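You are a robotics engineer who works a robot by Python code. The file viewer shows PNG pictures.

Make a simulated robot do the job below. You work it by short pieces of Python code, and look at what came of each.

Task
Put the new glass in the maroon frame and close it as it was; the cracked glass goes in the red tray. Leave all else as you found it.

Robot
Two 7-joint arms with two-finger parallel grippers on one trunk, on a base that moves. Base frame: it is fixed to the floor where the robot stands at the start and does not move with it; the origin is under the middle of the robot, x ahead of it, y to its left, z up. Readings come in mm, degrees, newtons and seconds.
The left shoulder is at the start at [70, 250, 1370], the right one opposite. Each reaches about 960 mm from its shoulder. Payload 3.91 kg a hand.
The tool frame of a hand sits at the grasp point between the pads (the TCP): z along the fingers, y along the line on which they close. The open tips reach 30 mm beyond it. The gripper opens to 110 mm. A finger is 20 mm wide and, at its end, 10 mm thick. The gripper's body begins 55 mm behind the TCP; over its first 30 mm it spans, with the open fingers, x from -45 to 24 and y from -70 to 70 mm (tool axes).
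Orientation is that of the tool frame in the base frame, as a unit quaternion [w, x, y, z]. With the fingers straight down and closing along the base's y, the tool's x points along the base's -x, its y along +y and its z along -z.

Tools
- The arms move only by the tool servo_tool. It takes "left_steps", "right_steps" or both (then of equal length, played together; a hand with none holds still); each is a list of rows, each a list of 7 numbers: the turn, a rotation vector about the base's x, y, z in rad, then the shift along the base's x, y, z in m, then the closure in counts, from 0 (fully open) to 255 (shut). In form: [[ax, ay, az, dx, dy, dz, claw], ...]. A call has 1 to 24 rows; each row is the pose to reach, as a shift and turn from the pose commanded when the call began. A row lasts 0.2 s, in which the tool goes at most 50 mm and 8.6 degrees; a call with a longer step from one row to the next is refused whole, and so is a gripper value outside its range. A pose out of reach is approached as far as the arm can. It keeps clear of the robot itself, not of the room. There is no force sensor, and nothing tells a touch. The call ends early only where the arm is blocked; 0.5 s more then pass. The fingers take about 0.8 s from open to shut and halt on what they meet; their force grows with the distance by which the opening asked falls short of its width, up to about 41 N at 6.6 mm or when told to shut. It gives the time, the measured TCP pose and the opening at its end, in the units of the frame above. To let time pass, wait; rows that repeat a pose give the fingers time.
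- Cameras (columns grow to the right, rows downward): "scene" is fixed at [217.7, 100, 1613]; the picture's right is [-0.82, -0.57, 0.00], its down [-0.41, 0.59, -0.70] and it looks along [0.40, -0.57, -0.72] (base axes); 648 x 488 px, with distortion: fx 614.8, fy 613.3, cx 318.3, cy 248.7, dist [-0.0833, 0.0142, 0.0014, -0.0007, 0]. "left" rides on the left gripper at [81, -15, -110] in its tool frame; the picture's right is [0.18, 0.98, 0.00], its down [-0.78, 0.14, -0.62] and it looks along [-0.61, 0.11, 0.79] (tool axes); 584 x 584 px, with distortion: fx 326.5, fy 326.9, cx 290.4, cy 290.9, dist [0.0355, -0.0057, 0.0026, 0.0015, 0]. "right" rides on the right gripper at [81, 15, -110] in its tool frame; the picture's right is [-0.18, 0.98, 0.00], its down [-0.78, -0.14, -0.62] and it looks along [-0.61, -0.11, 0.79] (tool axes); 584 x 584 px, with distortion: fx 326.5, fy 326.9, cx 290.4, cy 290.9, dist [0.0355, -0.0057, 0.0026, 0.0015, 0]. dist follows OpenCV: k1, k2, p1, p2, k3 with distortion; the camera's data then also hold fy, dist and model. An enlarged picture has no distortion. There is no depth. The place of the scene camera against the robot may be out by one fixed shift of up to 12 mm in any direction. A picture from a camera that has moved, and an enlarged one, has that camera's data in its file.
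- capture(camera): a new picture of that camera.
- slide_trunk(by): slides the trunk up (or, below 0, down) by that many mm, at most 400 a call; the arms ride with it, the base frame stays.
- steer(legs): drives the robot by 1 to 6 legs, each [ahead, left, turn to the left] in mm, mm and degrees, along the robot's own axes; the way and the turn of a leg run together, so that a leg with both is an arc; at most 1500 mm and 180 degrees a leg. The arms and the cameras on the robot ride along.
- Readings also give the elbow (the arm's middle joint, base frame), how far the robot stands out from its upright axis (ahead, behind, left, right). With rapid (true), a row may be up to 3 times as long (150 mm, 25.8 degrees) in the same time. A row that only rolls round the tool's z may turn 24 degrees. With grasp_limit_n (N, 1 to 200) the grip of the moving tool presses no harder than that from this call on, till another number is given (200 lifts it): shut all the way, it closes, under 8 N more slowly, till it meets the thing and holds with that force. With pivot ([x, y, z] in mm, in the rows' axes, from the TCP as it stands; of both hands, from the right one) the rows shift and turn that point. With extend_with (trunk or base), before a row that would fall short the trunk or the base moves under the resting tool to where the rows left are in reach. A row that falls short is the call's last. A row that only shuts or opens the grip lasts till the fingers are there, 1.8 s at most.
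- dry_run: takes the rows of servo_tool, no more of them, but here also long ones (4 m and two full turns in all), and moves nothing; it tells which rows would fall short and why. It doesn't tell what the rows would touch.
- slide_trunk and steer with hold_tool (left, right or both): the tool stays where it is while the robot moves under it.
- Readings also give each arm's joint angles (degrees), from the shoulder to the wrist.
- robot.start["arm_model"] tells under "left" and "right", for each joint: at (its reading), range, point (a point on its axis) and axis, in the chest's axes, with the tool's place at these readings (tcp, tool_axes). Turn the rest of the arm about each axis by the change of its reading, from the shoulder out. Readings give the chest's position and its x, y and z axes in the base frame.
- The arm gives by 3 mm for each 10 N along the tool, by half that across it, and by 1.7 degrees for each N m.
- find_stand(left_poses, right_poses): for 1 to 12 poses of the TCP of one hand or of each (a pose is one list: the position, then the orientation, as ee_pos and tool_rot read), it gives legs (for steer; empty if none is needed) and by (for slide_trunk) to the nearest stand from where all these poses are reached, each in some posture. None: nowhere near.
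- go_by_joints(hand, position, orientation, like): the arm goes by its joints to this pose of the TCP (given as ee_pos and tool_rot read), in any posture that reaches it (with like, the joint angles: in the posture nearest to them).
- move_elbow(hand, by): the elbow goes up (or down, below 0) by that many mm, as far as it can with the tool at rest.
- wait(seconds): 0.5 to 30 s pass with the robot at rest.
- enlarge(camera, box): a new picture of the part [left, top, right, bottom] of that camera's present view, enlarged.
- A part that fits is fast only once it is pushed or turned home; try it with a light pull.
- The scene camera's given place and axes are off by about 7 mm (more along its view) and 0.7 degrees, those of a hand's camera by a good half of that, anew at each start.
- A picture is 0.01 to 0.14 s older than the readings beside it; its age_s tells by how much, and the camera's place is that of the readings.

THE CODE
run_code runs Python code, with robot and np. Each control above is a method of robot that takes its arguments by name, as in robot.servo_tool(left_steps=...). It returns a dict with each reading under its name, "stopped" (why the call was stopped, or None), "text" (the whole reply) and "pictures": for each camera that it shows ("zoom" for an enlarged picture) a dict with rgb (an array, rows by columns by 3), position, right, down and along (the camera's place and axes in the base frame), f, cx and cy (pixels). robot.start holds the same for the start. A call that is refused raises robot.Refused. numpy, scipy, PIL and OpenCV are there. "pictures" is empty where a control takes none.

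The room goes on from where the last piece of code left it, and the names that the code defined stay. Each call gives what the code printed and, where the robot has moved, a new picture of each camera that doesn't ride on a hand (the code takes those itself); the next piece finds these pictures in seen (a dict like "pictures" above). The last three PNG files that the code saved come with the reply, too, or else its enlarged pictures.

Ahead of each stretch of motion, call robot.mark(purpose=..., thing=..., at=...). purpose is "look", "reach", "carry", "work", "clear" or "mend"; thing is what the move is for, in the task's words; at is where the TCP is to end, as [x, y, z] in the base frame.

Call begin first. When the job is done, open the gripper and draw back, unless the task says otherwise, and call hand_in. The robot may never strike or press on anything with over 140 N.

Request:
begin()

```text
The code runs in /workdir/runs/start0.
clock: 0.0
left_ee_pos: [544.8, -16.8, 1085.0]
left_tool_rot: [-0.001, 0.0, 1.0, 0.001]
left_gripper_width: 110.3
left_joint angles: [51.5, 7.9, -55.4, 95.4, 50.0, -115.4, 65.9]
left_elbow: [389.3, 285.5, 1129.5]
right_ee_pos: [436.4, -539.2, 1044.0]
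right_tool_rot: [-0.001, 0.0, 1.0, 0.0]
right_gripper_width: 109.9
right_joint angles: [-0.7, 48.1, 14.8, 108.8, 51.5, -112.5, 4.9]
right_elbow: [84.8, -551.5, 1107.6]
trunk travel left (down, up): [-805.0, 135.0]
robot x, y, heading: [-1.0, -1.3, 0.1]
stands out: [598.0, 290.0, 360.0, 628.0]
chest position: [4.8, -3.0, 1370.4]
chest axes: [[1.0, 0.0, -0.0031], [0.0, 1.0, 0.0017], [0.0031, -0.0017, 1.0]]
at 0 s; pictures: scene
```

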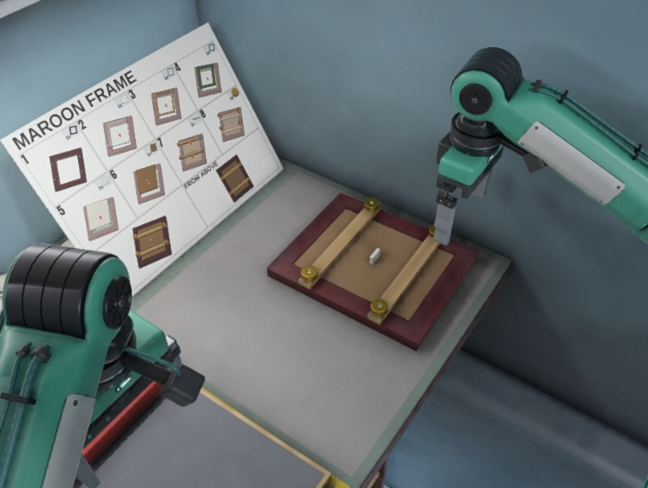

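```python
from PIL import Image
import json
print(robot.start.keys())
print({k:v for k,v in robot.start.items() if k not in('pictures','text')})
def save(p,name):
    Image.fromarray(p['rgb']).save(name)
r=robot.enlarge(camera='scene',box=[0,10,300,310]); save(r['pictures']['zoom'],'a.png')
print(r['text'])
r=robot.capture(camera='left'); L0=r['pictures']['left']; save(L0,'b.png')
r=robot.capture(camera='right'); R0=r['pictures']['right']; save(R0,'c.png')
print({k:v for k,v in R0.items() if k!='rgb'})
```

```text
dict_keys(['stopped', 'text', 'clock', 'left_ee_pos', 'left_tool_rot', 'left_gripper_width', 'left_joint angles', 'left_elbow', 'right_ee_pos', 'right_tool_rot', 'right_gripper_width', 'right_joint angles', 'right_elbow', 'trunk travel left (down, up)', 'robot x, y, heading', 'stands out', 'chest position', 'chest axes', 'pictures', 'arm_model'])
{'stopped': None, 'clock': 0.0, 'left_ee_pos': [544.8, -16.8, 1085.0], 'left_tool_rot': [-0.001, 0.0, 1.0, 0.001], 'left_gripper_width': 110.3, 'left_joint angles': [51.5, 7.9, -55.4, 95.4, 50.0, -115.4, 65.9], 'left_elbow': [389.3, 285.5, 1129.5], 'right_ee_pos': [436.4, -539.2, 1044.0], 'right_tool_rot': [-0.001, 0.0, 1.0, 0.0], 'right_gripper_width': 109.9, 'right_joint angles': [-0.7, 48.1, 14.8, 108.8, 51.5, -112.5, 4.9], 'right_elbow': [84.8, -551.5, 1107.6], 'trunk travel left (down, up)': [-805.0, 135.0], 'robot x, y, heading': [-1.0, -1.3, 0.1], 'stands out': [598.0, 290.0, 360.0, 628.0], 'chest position': [4.8, -3.0, 1370.4], 'chest axes': [[1.0, 0.0, -0.0031], [0.0, 1.0, 0.0017], [0.0031, -0.0017, 1.0]], 'arm_model': {'left': {'at': [51.46, 7.9, -55.41, 95.38, 49.98, -115.37, 65.93], 'range': [[-66.0, 170.0], [-23.0, 147.0], [-147.0, 147.0], [2.0, 144.0], [-164.0, 164.0], [-115.0, 115.0], [-172.0, 172.0]],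 'point': [[65.7, 176.8, 0.2], [65.7, 252.4, 0.1], [158.9, 268.7, -73.7], [385.2, 290.6, -238.3], [444.9, 194.2, -198.7], [537.0, -13.1, -89.9], [537.3, -13.2, -144.9]], 'axis': [[0.0, -1.0, 0.0017], [0.6205, 0.0014, 0.7842], [-0.7767, -0.1363, 0.6149], [-0.4497, -0.5635, -0.693], [-0.3662, 0.824, -0.4325], [-0.9131, -0.4078, -0.0038], [-0.0052, 0.0024, 1.0]], 'slides': [False, False, False, False, False, False, False], 'tcp': [538.0, -13.5, -279.9], 'tool_axes': [[-1.0, 0.0001, -0.0052], [0.0001, 1.0, -0.0024], [0.0052, -0.0024, -1.0]]}, 'right': {'at': [-0.7, 48.15, 14.76, 108.84, 51.51, -112.46, 4.93], 'range': [[-66.0, 170.0], [-23.0, 147.0], [-147.0, 147.0], [2.0, 144.0], [-164.0, 164.0], [-115.0, 115.0], [-172.0, 172.0]], 'point': [[65.7, -172.0, 0.8], [65.7, -247.6, 1.0], [65.0, -337.1, -78.9], [82.6, -549.4, -261.8], [197.6, -555.1, -227.4], [428.7, -534.9, -130.2], [429.0, -535.1, -185.2]], 'axis': [[0.0, -1.0, 0.0017], [-1.0, 0.0, 0.0092], [-0.0061, -0.746, -0.6659], [-0.2481, -0.644, 0.7237], [0.9188, 0.0803, 0.3865], [0.0859, -0.9963, 0.0029], [0.0051, -0.0025, -1.0]], 'slides': [False, False, False, False, False, False, False], 'tcp': [429.7, -535.4, -320.2], 'tool_axes': [[-1.0, 0.0, -0.0051], [0.0, 1.0, -0.0025], [0.0051, -0.0025, -1.0]]}}}
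1.57 times; it has an f, cx and cy of its own
{'position': array([ 356.8, -525.2, 1155.3]), 'right': array([0.1777, 0.9841, 0.0011]), 'down': array([ 0.7765, -0.1409,  0.6141]), 'along': array([ 0.6045, -0.1083, -0.7892]), 'f': 326.5, 'cx': 290.4, 'cy': 290.9, 'fy': 326.9, 'dist': array([ 0.0355, -0.0057,  0.0026,  0.0015,  0.    ]), 'model': 'radial', 'age_s': 0.053}
at 0 s; pictures: a.png, b.png, c.png
```

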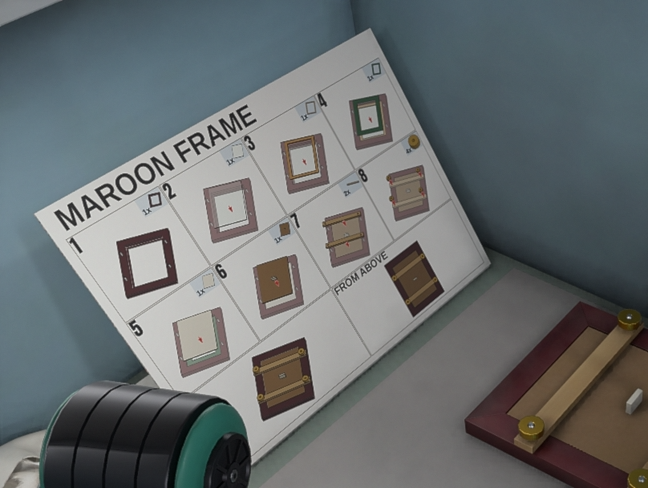

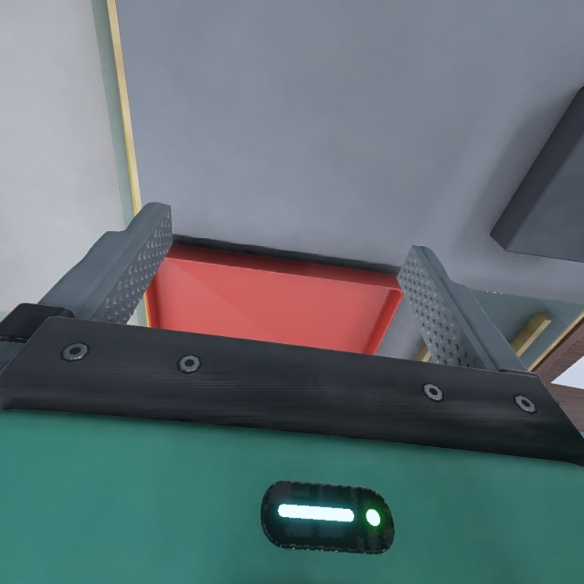

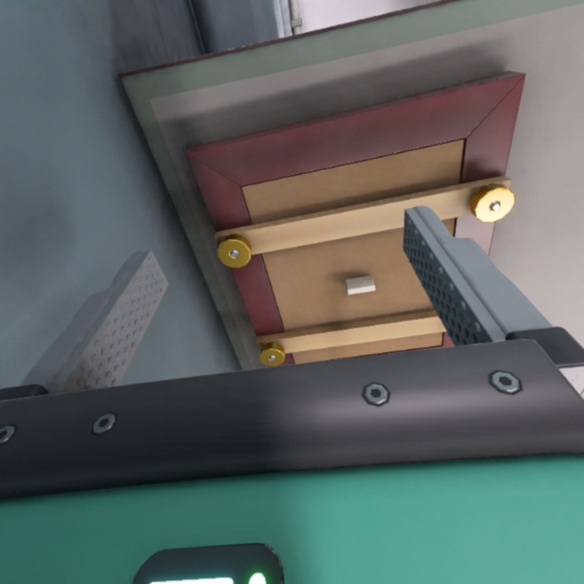

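```python
def zoom(cam,box,name):
    r=robot.enlarge(camera=cam,box=box); p=r['pictures']['zoom']; save(p,name); return p
zoom('scene',[30,95,150,215],'a.png')
zoom('scene',[140,35,260,155],'b.png')
zoom('scene',[65,135,205,275],'c.png')
```

```text
at 0 s; pictures: a.png, b.png, c.png
```

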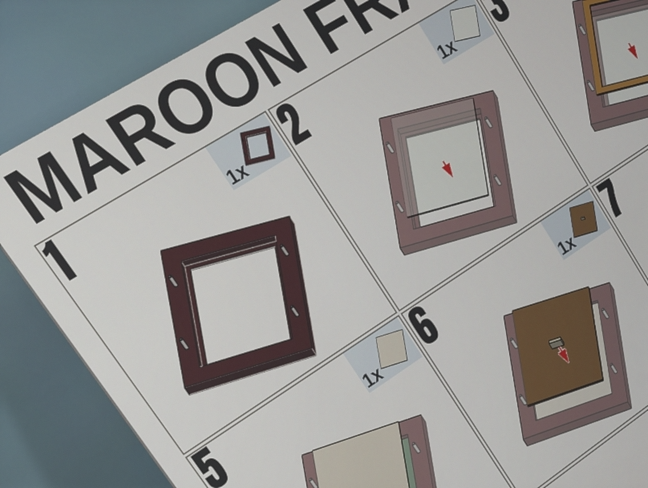

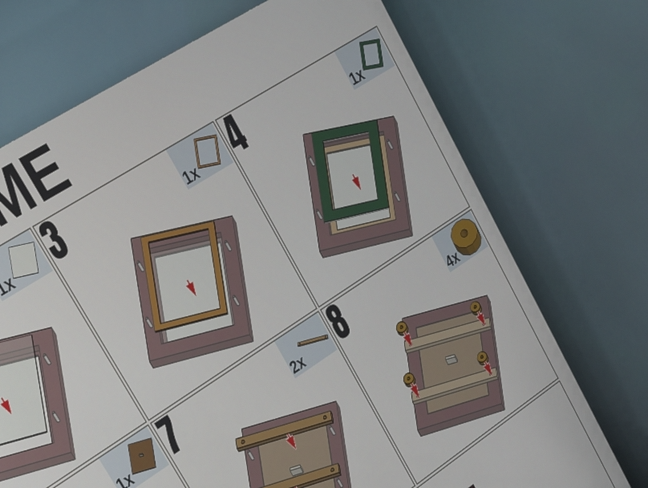

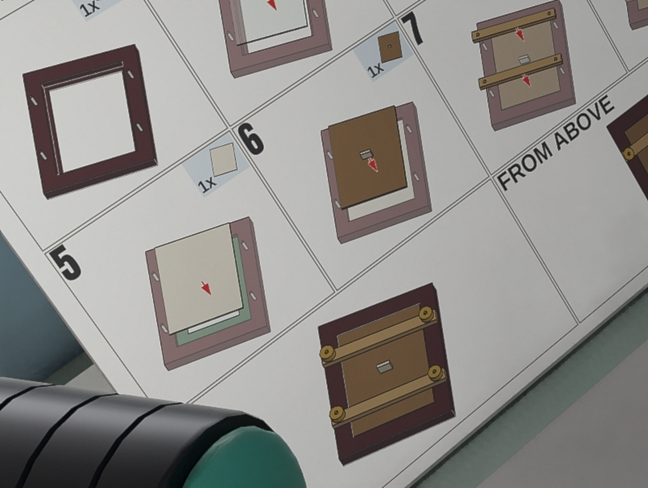

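```python
zoom('scene',[260,170,500,360],'a.png')
zoom('scene',[60,280,400,488],'b.png')
zoom('right',[170,40,540,410],'c.png')
```

```text
at 0 s; pictures: a.png, b.png, c.png
```

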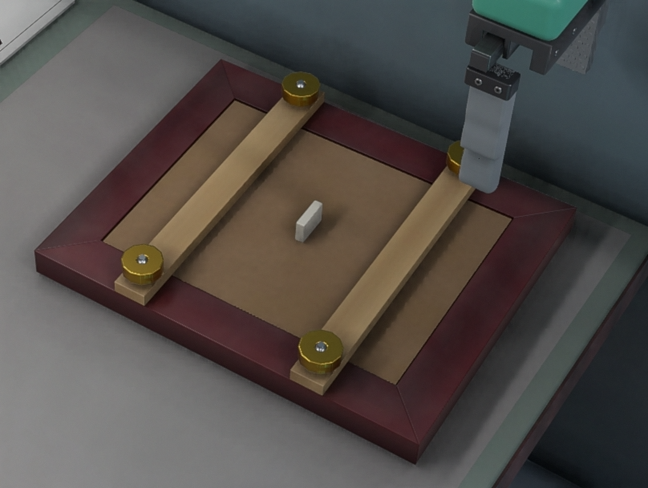

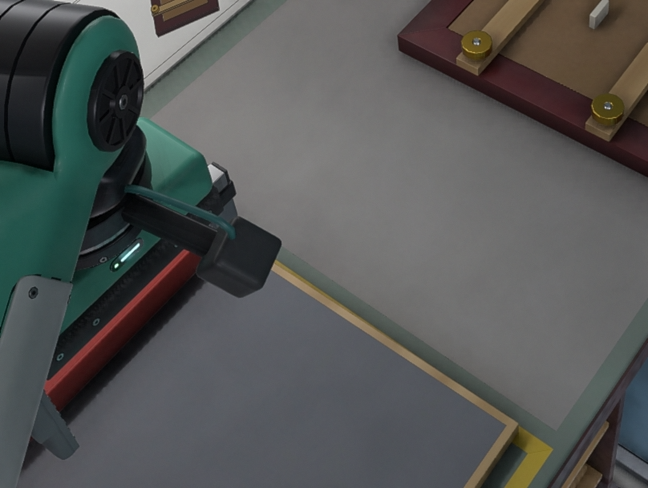

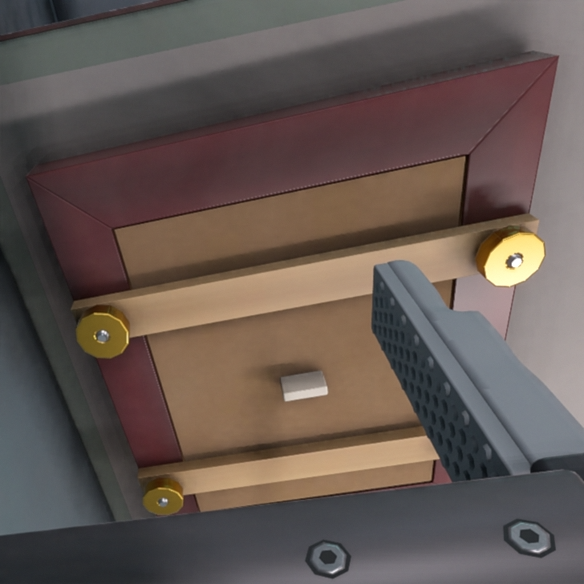

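```python
zoom('scene',[35,135,105,205],'a.png')
zoom('scene',[135,75,205,135],'b.png')
zoom('left',[300,100,584,420],'c.png')
```

```text
at 0 s; pictures: a.png, b.png, c.png
```

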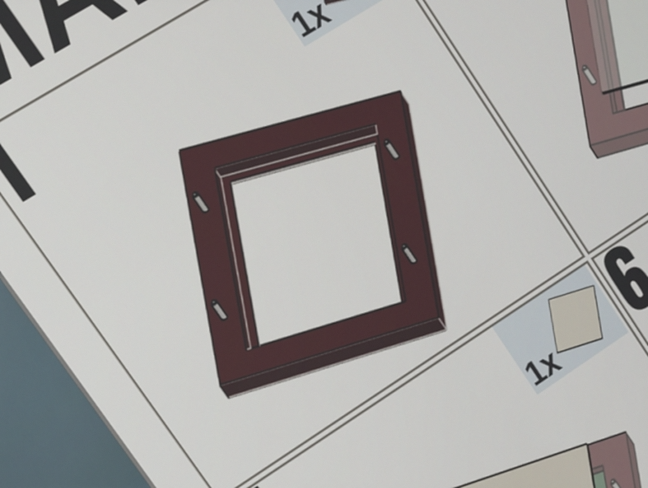

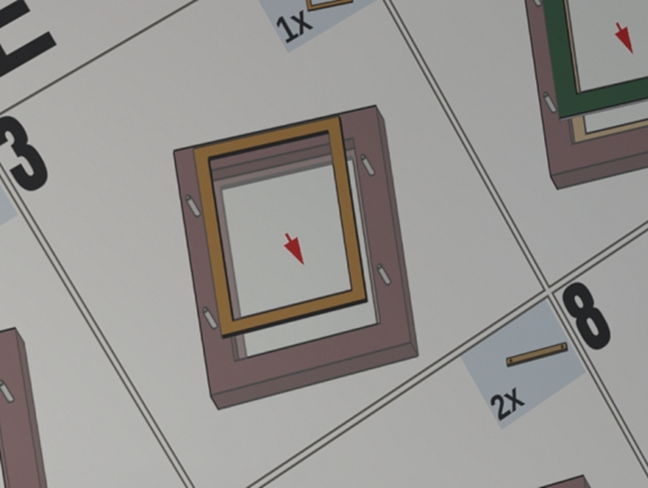

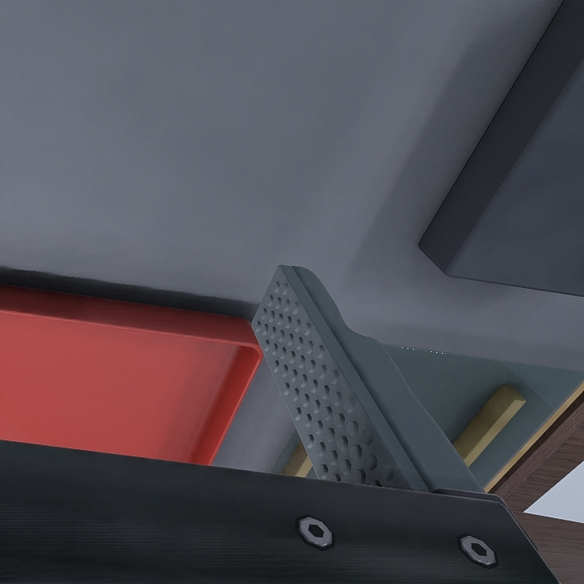

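```python
import cv2
from scipy.spatial.transform import Rotation as Rot
S0=robot.start['pictures']['scene']
print({k:v for k,v in S0.items() if k!='rgb'})
def ray(p,uv):
    K=np.array([[p['f'],0,p['cx']],[0,p.get('fy',p['f']),p['cy']],[0,0,1.]])
    d=np.array(p.get('dist',np.zeros(5)),float) if p.get('dist') is not None else np.zeros(5)
    n=cv2.undistortPoints(np.array([[uv]],float),K,d)[0,0]
    v=n[0]*np.array(p['right'])+n[1]*np.array(p['down'])+np.array(p['along'])
    return np.array(p['position'],float),v/np.linalg.norm(v)
def onz(p,uv,z):
    o,v=ray(p,uv); return o+v*(z-o[2])/v[2]
def proj(p,X):
    X=np.atleast_2d(np.array(X,float))-np.array(p['position'])
    c=np.stack([X@np.array(p['right']),X@np.array(p['down']),X@np.array(p['along'])],1)
    K=np.array([[p['f'],0,p['cx']],[0,p.get('fy',p['f']),p['cy']],[0,0,1.]])
    d=np.array(p.get('dist',np.zeros(5)),float) if p.get('dist') is not None else np.zeros(5)
    return cv2.projectPoints(c,np.zeros(3),np.zeros(3),K,d)[0][:,0]
def tri(obs):
    A=np.zeros((3,3));b=np.zeros(3);rs=[ray(p,uv) for p,uv in obs]
    for o,v in rs:
        M=np.eye(3)-np.outer(v,v);A+=M;b+=M@o
    X=np.linalg.solve(A,b)
    return X,[float(np.linalg.norm(np.cross(X-o,v))) for o,v in rs]
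ZS=zoom('scene',[260,170,500,360],'a.png')
ZR=zoom('right',[170,40,540,410],'c.png')
print({k:v for k,v in ZS.items() if k!='rgb'})
np.set_printoptions(precision=1,suppress=True)
for n,a,b in [('nut near-left',(320.5,347),(515,260)),('nut far right',(300.5,86),(162.5,502)),('corner near-left',(417,445),(557,56)),('corner near-right',(577,210),(27,176)),('inner near-left',(397,384),(468,154)),('inner near-right',(513,218),(114,228)),('tab',(309,213),(304,392))]:
    print(n,tri([(ZS,a),(ZR,b)]))
```

```text
{'position': array([ 217.7,  100. , 1613. ]), 'right': array([-0.8214, -0.5703,  0.    ]), 'down': array([-0.4089,  0.589 , -0.6971]), 'along': array([ 0.3975, -0.5726, -0.717 ]), 'f': 614.8, 'cx': 318.3, 'cy': 248.7, 'fy': 613.3, 'dist': array([-0.0833,  0.0142,  0.0014, -0.0007,  0.    ]), 'model': 'radial', 'age_s': 0.087}
{'position': array([ 217.7,  100. , 1613. ]), 'right': array([-0.8214, -0.5703,  0.    ]), 'down': array([-0.4089,  0.589 , -0.6971]), 'along': array([ 0.3975, -0.5726, -0.717 ]), 'f': 1558.8, 'cx': 165.3, 'cy': 202.1, 'age_s': 0.087}
nut near-left (array([ 466.9, -401.6,  935.2]), [8.043173517843949, 8.043173517844352])
nut far right (array([ 585.1, -581.1,  943.2]), [8.952138207016894, 8.952138207016835])
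corner near-left (array([ 396. , -388.2,  910.5]), [6.930628778930932, 6.930628778930963])
corner near-right (array([ 402.4, -612.6,  901.3]), [8.156014355207994, 8.156014355208047])
inner near-left (array([ 425.5, -418.3,  912.6]), [7.755656482503511, 7.75565648250345])
inner near-right (array([ 430.1, -576.6,  909.9]), [8.125512476235151, 8.12551247623511])
tab (array([ 528. , -494.3,  929.7]), [8.239833252296147, 8.239833252296021])
at 0 s; pictures: a.png, c.png
```

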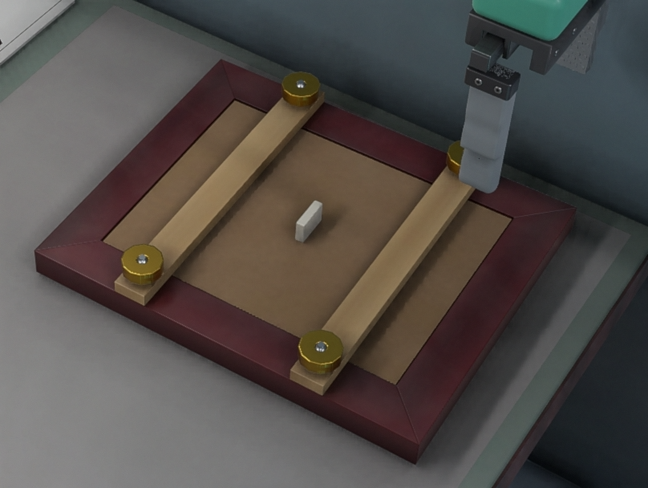

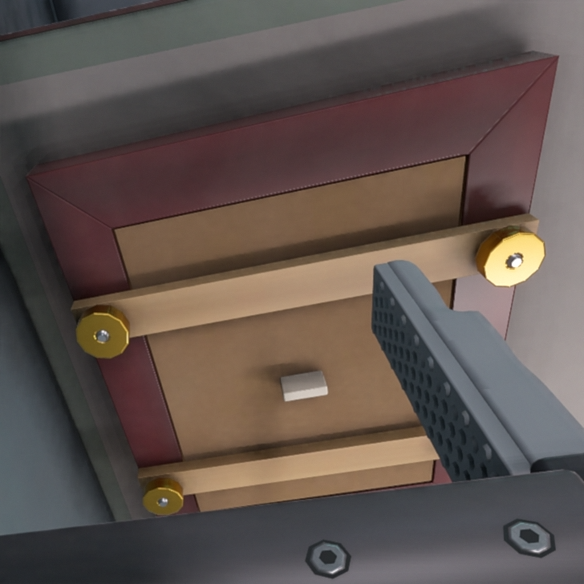

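```python
def ortho(p,z,xr,yr,s=1.0):
    # image up = +x, image right = -y
    xs=np.arange(xr[1],xr[0],-1/s); ys=np.arange(yr[1],yr[0],-1/s)
    Y,X=np.meshgrid(ys,xs)
    P=np.stack([X.ravel(),Y.ravel(),np.full(X.size,z,float)],1)
    Q=P-np.array(p['position'])
    c=np.stack([Q@np.array(p['right']),Q@np.array(p['down']),Q@np.array(p['along'])],1)
    x=c[:,0]/c[:,2];y=c[:,1]/c[:,2]
    d=p.get('dist'); d=np.zeros(5) if d is None else d
    r2=x*x+y*y; k=1+d[0]*r2+d[1]*r2*r2
    xd=x*k+2*d[2]*x*y+d[3]*(r2+2*x*x); yd=y*k+d[2]*(r2+2*y*y)+2*d[3]*x*y
    u=p['f']*xd+p['cx']; v=p.get('fy',p['f'])*yd+p['cy']
    bad=(c[:,2]<=1)|(r2>3); u[bad]=-10
    return cv2.remap(p['rgb'],u.reshape(X.shape).astype('f'),v.reshape(X.shape).astype('f'),cv2.INTER_LINEAR)
def grid(im,xr,yr,s,step=100,col=(255,255,0)):
    im=im.copy()
    for x in np.arange(np.ceil(xr[0]/step)*step,xr[1],step):
        r=int(round((xr[1]-x)*s)); cv2.line(im,(0,r),(12,r),col,1); cv2.putText(im,str(int(x)),(14,r+4),0,0.4,col,1)
        for y in np.arange(np.ceil(yr[0]/step)*step,yr[1],step):
            c=int(round((yr[1]-y)*s)); cv2.drawMarker(im,(c,r),col,0,7,1)
    for y in np.arange(np.ceil(yr[0]/step)*step,yr[1],step):
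        c=int(round((yr[1]-y)*s)); cv2.putText(im,str(int(y)),(c-15,12),0,0.4,col,1)
    return im
def plan(p,z,xr,yr,s,name,step=100):
    Image.fromarray(grid(ortho(p,z,xr,yr,s),xr,yr,s,step)).save(name)
xr=(250,1050);yr=(-750,550)
plan(S0,890,xr,yr,0.8,'a.png');plan(L0,890,xr,yr,0.8,'b.png');plan(R0,890,xr,yr,0.8,'c.png')
```

```text
at 0 s; pictures: a.png, b.png, c.png
```

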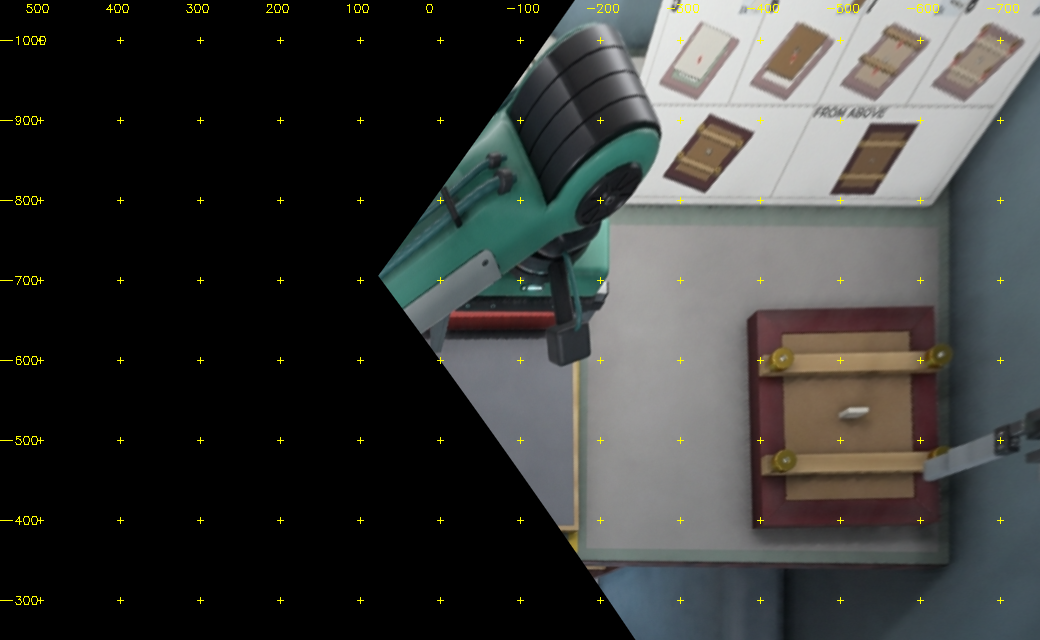

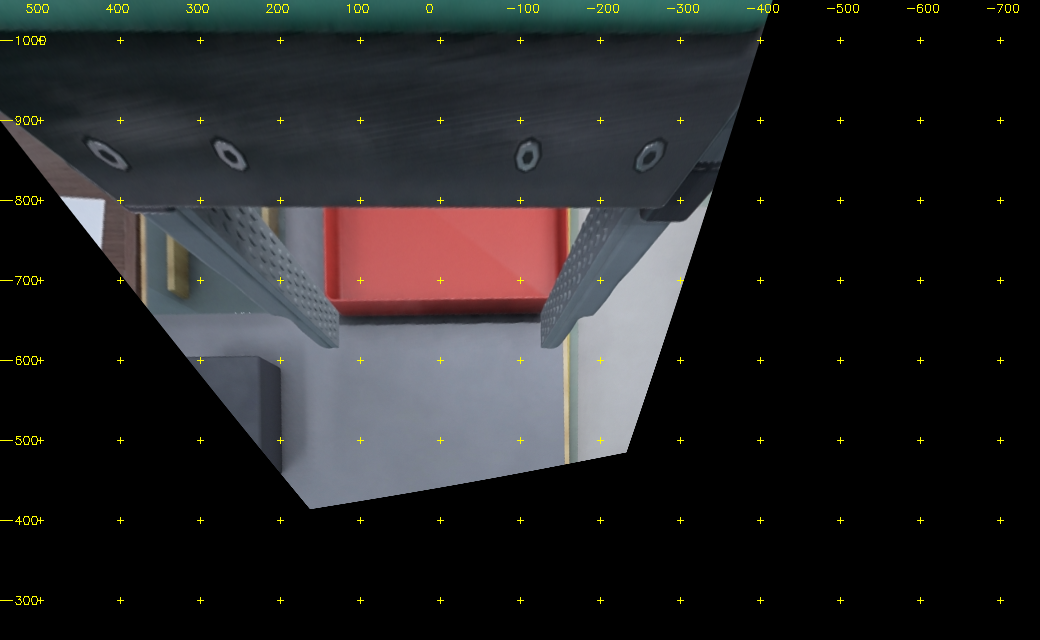

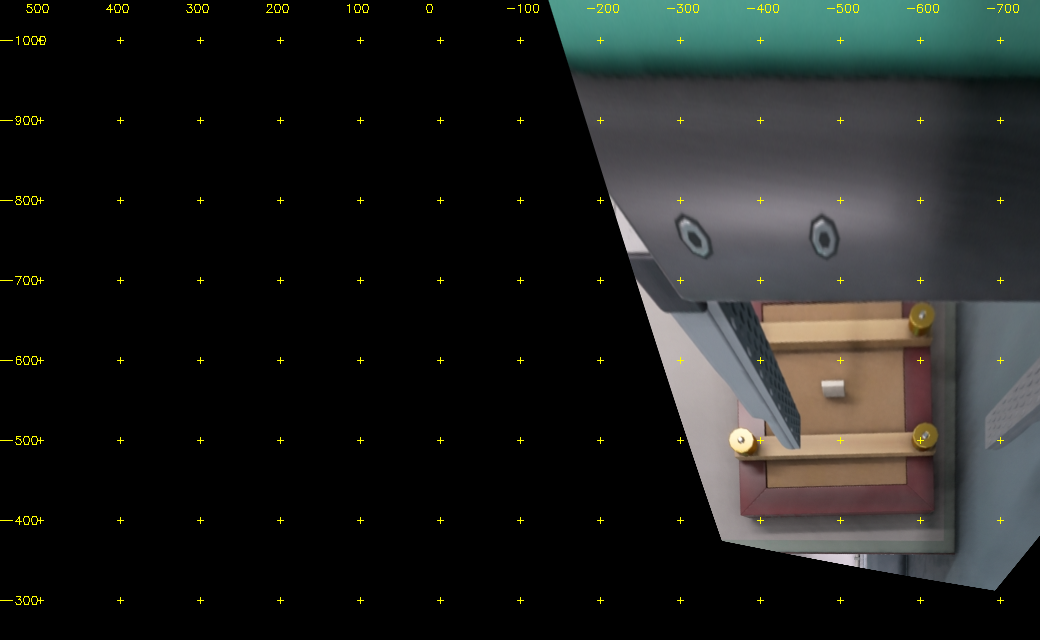

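```python
zoom('scene',[290,408,420,488],'a.png')
zoom('scene',[400,200,648,488],'b.png')
zoom('right',[60,0,400,200],'c.png')
for uv in [(465,350),(520,375),(600,415),(647,440)]:
    print(uv,onz(S0,uv,0),onz(S0,uv,100))
print(onz(S0,(511,261),890),onz(R0,(120,75),890))
print(tri([(S0,(511,261)),(R0,(120,75))]))
for uv in [(272,0),(276,80),(282,155)]:
    print(uv,ray(S0,uv))
```

```text
(465, 350) [  473.6 -1084.8     0. ] [  457.7 -1011.4   100. ]
(520, 375) [  291.4 -1096.2     0. ] [  286.8 -1022.1   100. ]
(600, 415) [   38.  -1099.7     0. ] [   49.1 -1025.3   100. ]
(647, 440) [ -103.9 -1096.8     0. ] [  -84.  -1022.6   100. ]
[ 345.8 -633.   890. ] [ 358.4 -641.7  890. ]
(array([ 354. , -652.7,  868.6]), [4.770585660685199, 4.770585660684933])
(272, 0) (array([ 217.7,  100. , 1613. ]), array([ 0.6, -0.7, -0.4]))
(276, 80) (array([ 217.7,  100. , 1613. ]), array([ 0.5, -0.7, -0.5]))
(282, 155) (array([ 217.7,  100. , 1613. ]), array([ 0.5, -0.6, -0.6]))
at 0 s; pictures: a.png, b.png, c.png
```

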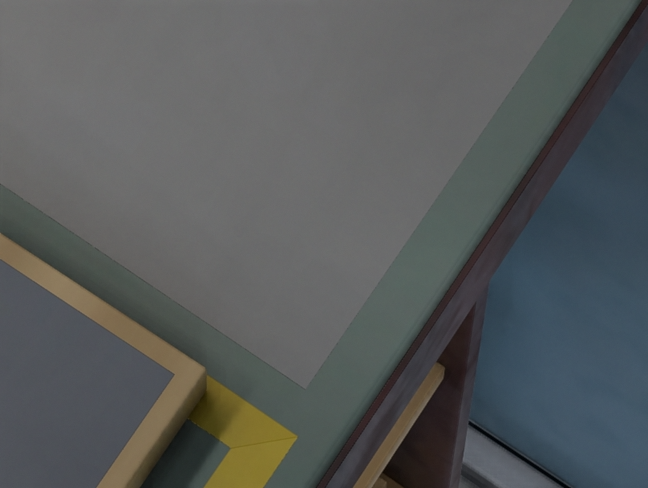

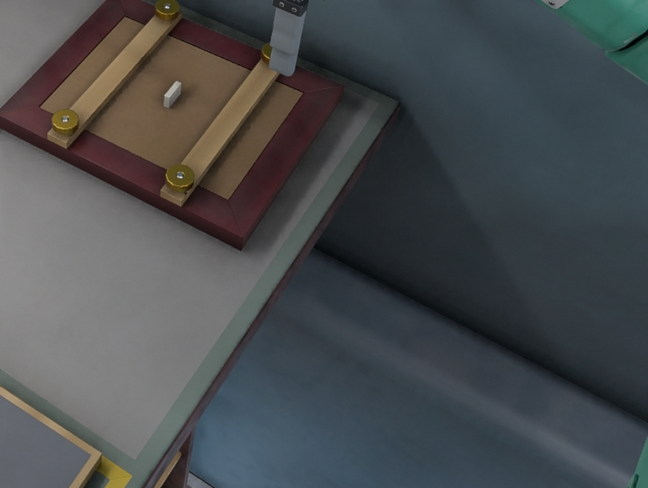

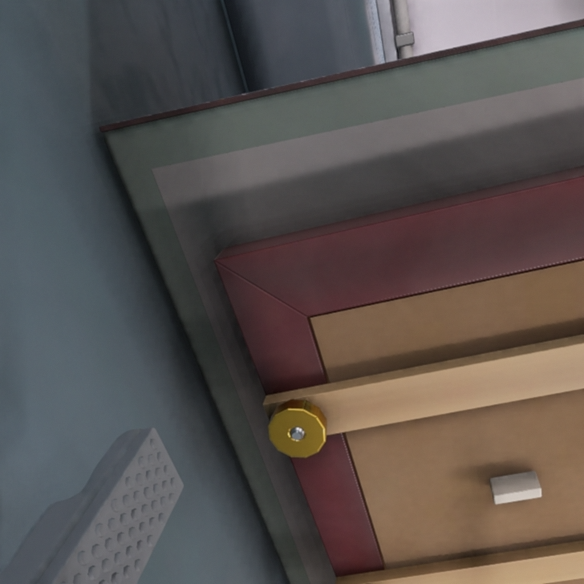

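```python
Z1=zoom('right',[170,0,330,70],'a.png')
Z2=zoom('scene',[370,440,450,488],'b.png')
# dado line: intersect the two planes (line along x)
def yz_line(obs):
    A=[];b=[]
    for p,uv in obs:
        o,v=ray(p,uv); n=np.array([v[2],-v[1]]);n/=np.linalg.norm(n);A.append(n);b.append(n@o[1:])
    return np.linalg.lstsq(np.array(A),np.array(b),rcond=None)[0]
print('dado',yz_line([(S0,(520,375)),(S0,(600,415)),(R0,(60+245*340/584,92*340/584-70+70)),]))
ZZ=zoom('right',[60,0,400,200],'c.png')
print('dado',yz_line([(S0,(520,375)),(S0,(600,415)),(ZZ,(245,92)),(ZZ,(222,0))]))
for uv in [(368,0),(378,60),(392,0),(398,58),(412,0),(414,55)]:
    print(uv,onz(ZZ,uv,0),onz(ZZ,uv,80))
```

```text
dado [-644.2  611. ]
dado [-642.1  613.8]
(368, 0) [ 282.5 -552.3    0. ] [ 287.7 -550.4   80. ]
(378, 60) [ 356.7 -551.4    0. ] [ 356.7 -549.6   80. ]
(392, 0) [ 289.1 -516.1    0. ] [ 293.8 -516.7   80. ]
(398, 58) [ 359.9 -519.3    0. ] [ 359.7 -519.7   80. ]
(412, 0) [ 294.5 -485.9    0. ] [ 298.8 -488.6   80. ]
(414, 55) [ 360.7 -493.3    0. ] [ 360.5 -495.5   80. ]
at 0 s; pictures: a.png, b.png, c.png
```

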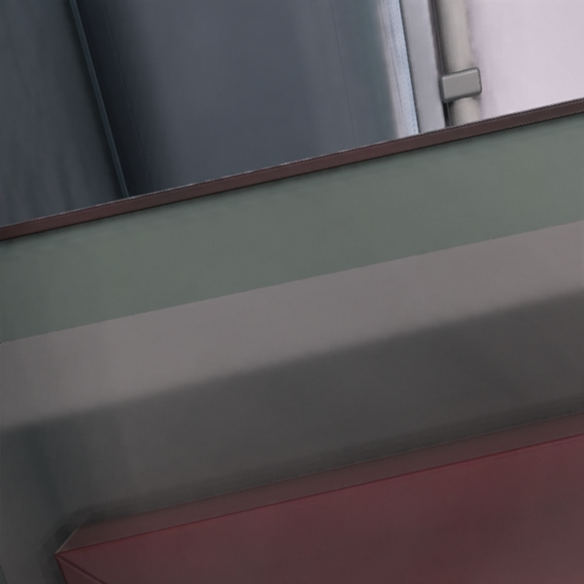

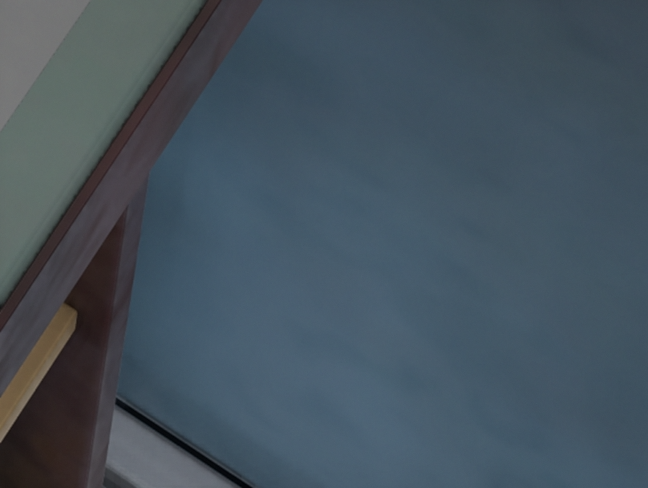

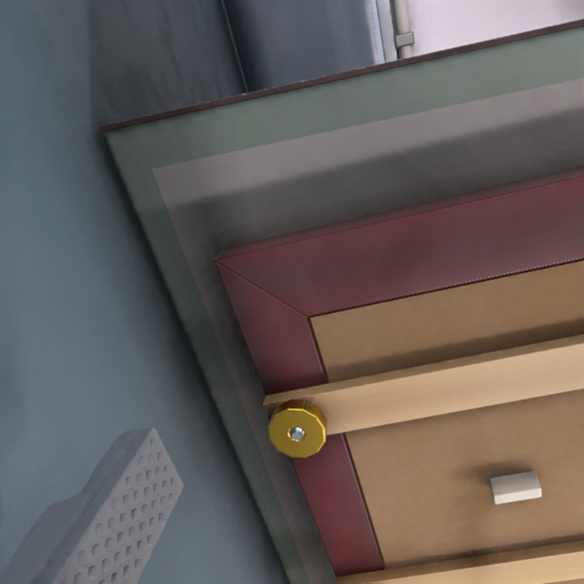

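```python
from scipy.spatial.transform import Slerp
def Q(q): return Rot.from_quat([q[1],q[2],q[3],q[0]])
def toQ(R): x,y,z,w=R.as_quat(); return [float(w),float(x),float(y),float(z)]
DOWN=Rot.from_matrix(np.diag([-1.,1,-1]))
def Rz(a): return Rot.from_euler('z',a,degrees=True)
def Ry(a): return Rot.from_euler('y',a,degrees=True)
def Rx(a): return Rot.from_euler('x',a,degrees=True)
last=dict(robot.start)
cmd={h:[np.array(last[h+'_ee_pos'],float),Q(last[h+'_tool_rot']),0.] for h in('left','right')}
def claw(w): return float(np.clip(255*(1-w/110.),0,255))
def upd(r):
    for k,v in r.items():
        if k not in('pictures',): last[k]=v
def sync(h):
    cmd[h][0]=np.array(last[h+'_ee_pos'],float);cmd[h][1]=Q(last[h+'_tool_rot'])
def status(h=None):
    for hh in([h] if h else('left','right')):
        R=Q(last[hh+'_tool_rot']); e=(R*cmd[hh][1].inv()).as_rotvec(degrees=True)
        print(hh,'pos',last[hh+'_ee_pos'],'err',np.array(last[hh+'_ee_pos'])-cmd[hh][0],'roterr',e,'w',last[hh+'_gripper_width'],'j',last[hh+'_joint angles'],'elb',last[hh+'_elbow'])
    print('t',last['clock'],'stopped',last['stopped'],'out',last['stands out'],'chest',last['chest position'])
def W(p=None,R=None,c=None,v=200,w=36,n=None): return dict(p=p,R=R,c=c,v=v,w=w,n=n)
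def poses(h,wps,start=None):
    p,R,c=start or cmd[h]; out=[]
    for wp in wps:
        p1=p if wp['p'] is None else np.array(wp['p'],float); R1=R if wp['R'] is None else wp['R']; c1=c if wp['c'] is None else wp['c']
        rv=(R1*R.inv()).as_rotvec()
        n=wp['n'] or max(1,int(np.ceil(max(np.linalg.norm(p1-p)/(wp['v']*.2),np.degrees(np.linalg.norm(rv))/(wp['w']*.2))-1e-6)))
        for i in range(1,n+1):
            t=i/n; out.append((p+(p1-p)*t,Rot.from_rotvec(rv*t)*R,c+(c1-c)*t))
        p,R,c=p1,R1,c1
    return out
def rows(ps,base):
    return [[*map(float,(R*base[1].inv()).as_rotvec()),*map(float,(p-base[0])/1000),float(round(c))] for p,R,c in ps]
def play(pl=None,pr=None,**kw):
    P={h:list(ps) for h,ps in(('left',pl),('right',pr)) if ps}
    n=max(map(len,P.values()))
    for h in P: P[h]+= [P[h][-1]]*(n-len(P[h]))
    k=int(np.ceil(n/24)); m=int(np.ceil(n/k))
    for i in range(0,n,m):
        a={h+'_steps':rows(P[h][i:i+m],cmd[h]) for h in P}
        r=robot.servo_tool(**a,**kw); upd(r)
        if r['stopped']:
            print('STOPPED',r['text'])
            for h in P: sync(h); cmd[h][2]=P[h][i:i+m][-1][2]
            raise RuntimeError('stopped')
        for h in P: cmd[h]=list(P[h][i:i+m][-1])
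    return r
def go(h,*wps,**kw):
    ps=poses(h,wps)
    return play(**{('pl' if h=='left' else 'pr'):ps},**kw)
def dry(h,*wps):
    ps=poses(h,[dict(w,n=1) if w['n'] is None else w for w in wps])
    r=robot.dry_run(**{h+'_steps':rows(ps,cmd[h])}); print(r['text']); return r
def cap(cam,name=None):
    p=robot.capture(camera=cam)['pictures'][cam]
    if name: save(p,name)
    return p
def mark(pu,th,at): robot.mark(purpose=pu,thing=th,at=[float(a) for a in at])
for uv in [(0,32),(50,15),(100,0)]:
    o,v=ray(S0,uv); print(o+v*(900-o[0])/v[0], o+v*(1000-o[0])/v[0])
dry('left',W((470,170,1200),Ry(-12)*DOWN))
```

```text
[ 900.  -234.1 1293.5] [1000.  -283.  1246.7]
[ 900.  -303.4 1286.6] [1000.  -362.5 1238.8]
[ 900.  -380.5 1276.9] [1000.  -450.9 1227.7]
every row is in reach
at 0 s; pictures: scene
```

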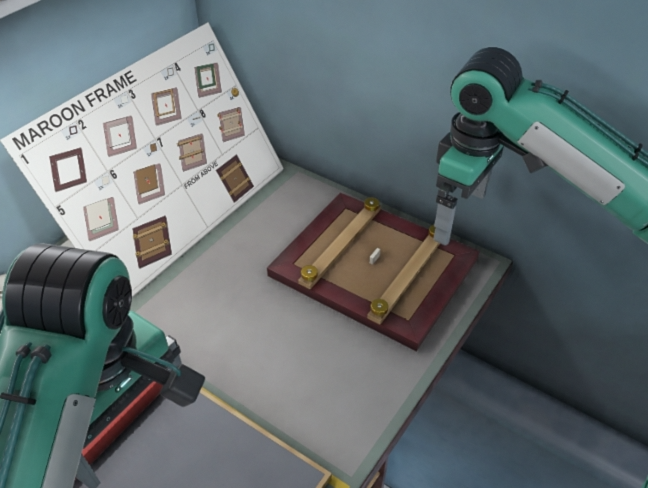

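```python
mark('look','new glass and red tray',(470,170,1170))
go('left',W((470,170,1170),Ry(-8)*DOWN))
status()
L1=cap('left','a.png')
plan(L1,890,(250,1050),(-350,650),0.9,'b.png')
```

```text
left pos [467.9, 168.6, 1168.9] err [-2.1 -1.4 -1.1] roterr [-0.1 -0.4 -0.1] w 110.3 j [71.8, 45.6, -71.4, 127.8, 74.8, -100.1, 77.7] elb [351.9, 521.7, 1284.6]
right pos [436.0, -538.9, 1044.5] err [-0.4  0.3  0.5] roterr [0. 0. 0.] w 109.9 j [-0.6, 48.1, 14.6, 108.5, 51.5, -112.3, 4.7] elb [87.1, -549.8, 1106.3]
t 1.7 stopped None out [504.0, 290.0, 600.0, 626.0] chest [2.8, -0.0, 1370.9]
at 2 s; pictures: scene, a.png, b.png
```

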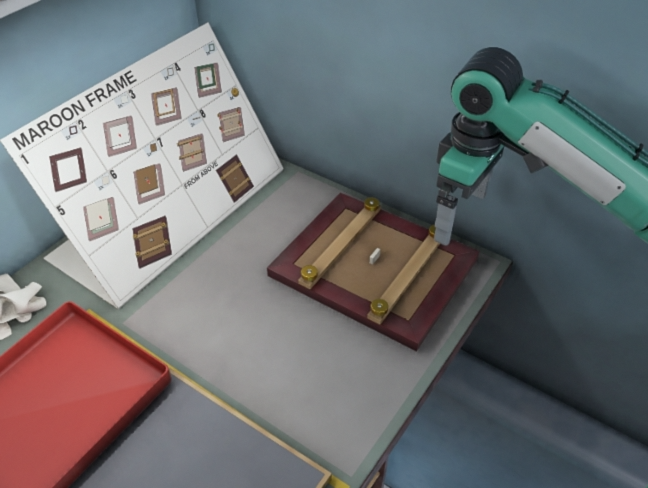

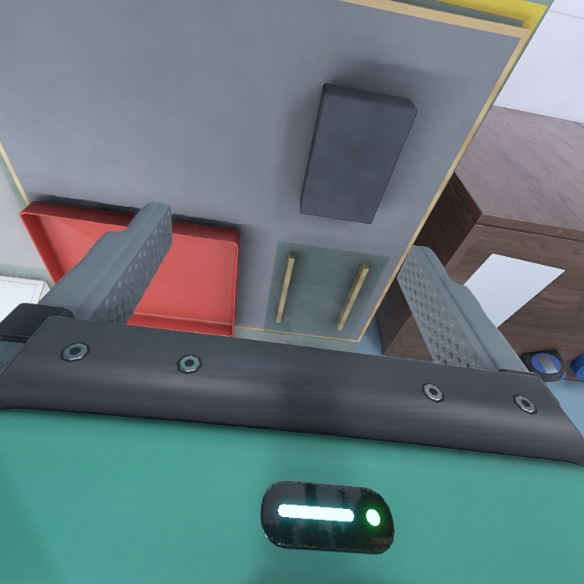

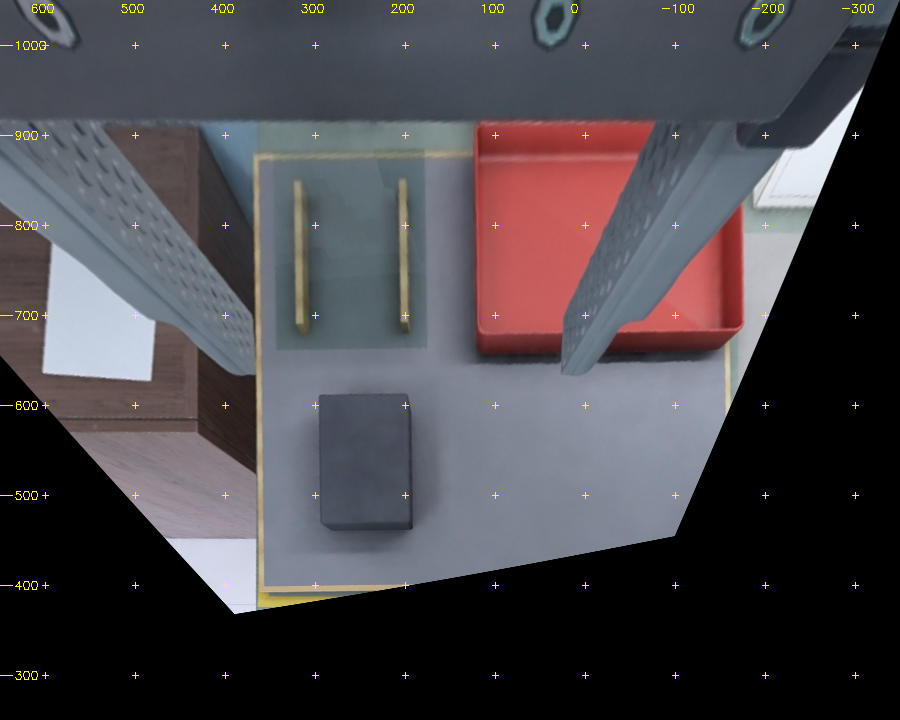

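```python
ZB=zoom('left',[270,60,450,240],'a.png')
ZG=zoom('left',[255,215,415,375],'b.png')
ZT=zoom('scene',[0,260,260,488],'c.png')
S1=seen['scene']
```

```text
at 2 s; pictures: a.png, b.png, c.png
```

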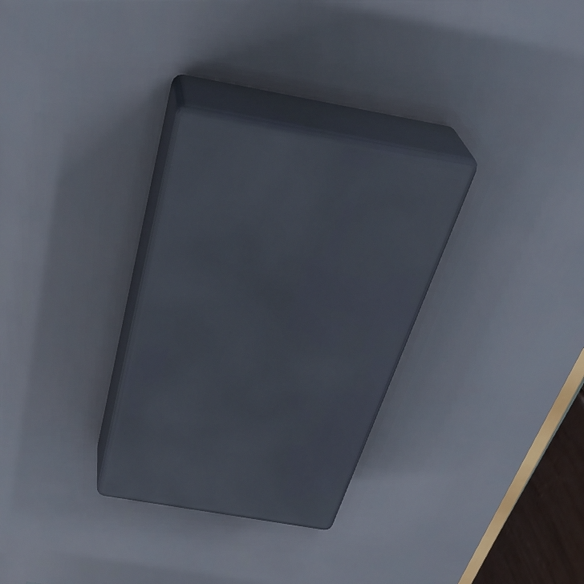

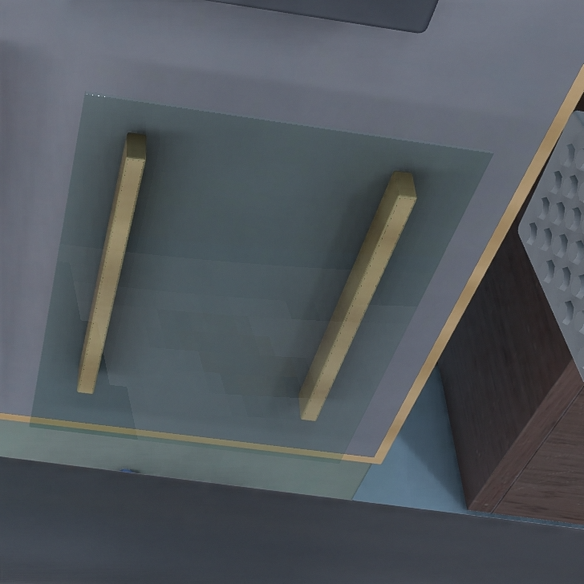

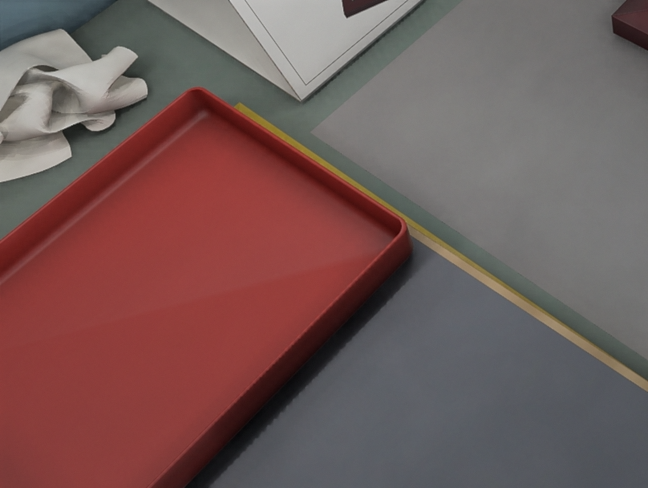

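```python
def crop(p,box,s,name):
    im=Image.fromarray(p['rgb']).crop(box).resize((int((box[2]-box[0])*s),int((box[3]-box[1])*s)),Image.BICUBIC); im.save(name)
    return lambda u,v:(box[0]+(u+.5)/s-.5,box[1]+(v+.5)/s-.5)
# earlier zoom of L0: box [300,100,584,420] -> widened to square 320: left=264..584?
f=crop(L0,(400,200,584,384),4,'a.png')
def zL0(u,v): return (264+(u+.5)*320/584-.5,100+(v+.5)*320/584-.5)
print(zL0(418,245),zL0(447,274))
print('block bottom far right',tri([(L0,zL0(418,245)),(ZB,(97,456))]))
print('block top far right',tri([(L0,zL0(447,274)),(ZB,(99,493))]))
print('stick L near top',tri([(L0,zL0(519,401)),(ZG,(402,196))]))
for z in (880,890,895,900):
    print(z,'block bottom',[onz(ZB,uv,z) for uv in[(173,74),(452,126),(97,456)]])
for z in (915,925,930,935):
    print(z,'block top',[onz(ZB,uv,z) for uv in[(181,106),(478,163),(99,495),(331,530)]])
for z in (900,905,910,915,920):
    print(z,'glass',[onz(ZG,uv,z) for uv in[(85,93),(494,154),(29,427),(341,462)]])
```

```text
(492.81506849315065, 234.0205479452055) (508.70547945205476, 249.91095890410958)
block bottom far right (array([584.8, 192.5, 906.3]), [1.8362492749482107, 1.8362492749482453])
block top far right (array([584.7, 193.5, 933.8]), [0.4873255625908083, 0.4873255625909287])
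stick L near top (array([668.8, 304.4, 916.7]), [0.3670909747095788, 0.3670909747095496])
880 block bottom [array([464.8, 193.1, 880. ]), array([462.8, 285.3, 880. ]), array([602.3, 195.9, 880. ])]
890 block bottom [array([462.5, 192.1, 890. ]), array([460.6, 281.9, 890. ]), array([596.4, 194.8, 890. ])]
895 block bottom [array([461.4, 191.6, 895. ]), array([459.4, 280.2, 895. ]), array([593.5, 194.2, 895. ])]
900 block bottom [array([460.2, 191.1, 900. ]), array([458.3, 278.5, 900. ]), array([590.6, 193.7, 900. ])]
915 block top [array([464.2, 193.9, 915. ]), array([462.9, 285.4, 915. ]), array([598., 196., 915.]), array([596.3, 288. , 915. ])]
925 block top [array([461.7, 192.7, 925. ]), array([460.4, 281.6, 925. ]), array([591.7, 194.8, 925. ]), array([590. , 284.2, 925. ])]
930 block top [array([460.4, 192.2, 930. ]), array([459.1, 279.8, 930. ]), array([588.5, 194.2, 930. ]), array([586.8, 282.2, 930. ])]
935 block top [array([459.1, 191.6, 935. ]), array([457.9, 277.9, 935. ]), array([585.4, 193.7, 935. ]), array([583.7, 280.3, 935. ])]
900 glass [array([656.5, 175.8, 900. ]), array([654.7, 339.8, 900. ]), array([872.9, 178.9, 900. ]), array([868.8, 343.3, 900. ])]
905 glass [array([652.6, 175.5, 905. ]), array([650.9, 337.3, 905. ]), array([866.1, 178.6, 905. ]), array([862.1, 340.7, 905. ])]
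910 glass [array([648.8, 175.2, 910. ]), array([647.1, 334.8, 910. ]), array([859.3, 178.2, 910. ]), array([855.4, 338.2, 910. ])]
915 glass [array([645. , 174.9, 915. ]), array([643.3, 332.2, 915. ]), array([852.5, 177.9, 915. ]), array([848.7, 335.6, 915. ])]
920 glass [array([641.1, 174.6, 920. ]), array([639.5, 329.7, 920. ]), array([845.8, 177.5, 920. ]), array([842., 333., 920.])]
at 2 s; pictures: a.png
```

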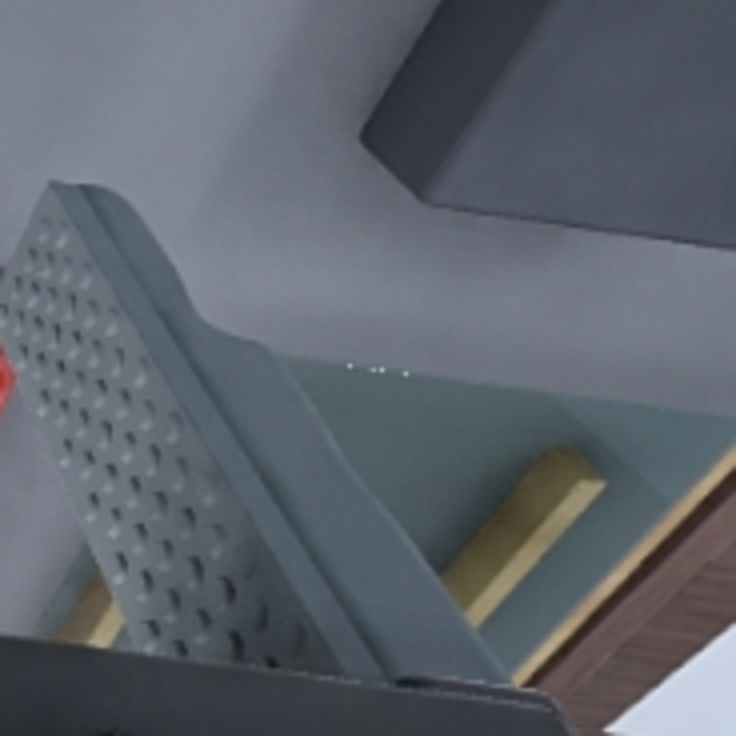

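```python
zoom('scene',[420,175,480,255],'a.png')
zoom('right',[30,230,200,400],'b.png')
zoom('left',[380,230,530,380],'c.png')
for uv in [(495,105),(583,122),(583,0),(383,355),(583,400),(545,365)]:
    print(uv,onz(L1,uv,0))
print('cabinet top corner at z 700/800',onz(L1,(476,222),700),onz(L1,(476,222),800))
```

```text
(495, 105) [633.7 874.7   0. ]
(583, 122) [ 633. 1201.    0.]
(583, 0) [354.8 945.4   0. ]
(383, 355) [2178.  1085.3    0. ]
(583, 400) [2419.2 2789.5    0. ]
(545, 365) [2044.1 2180.6    0. ]
cabinet top corner at z 700/800 [688.1 570.5 700. ] [632.9 497.1 800. ]
at 2 s; pictures: a.png, b.png, c.png
```

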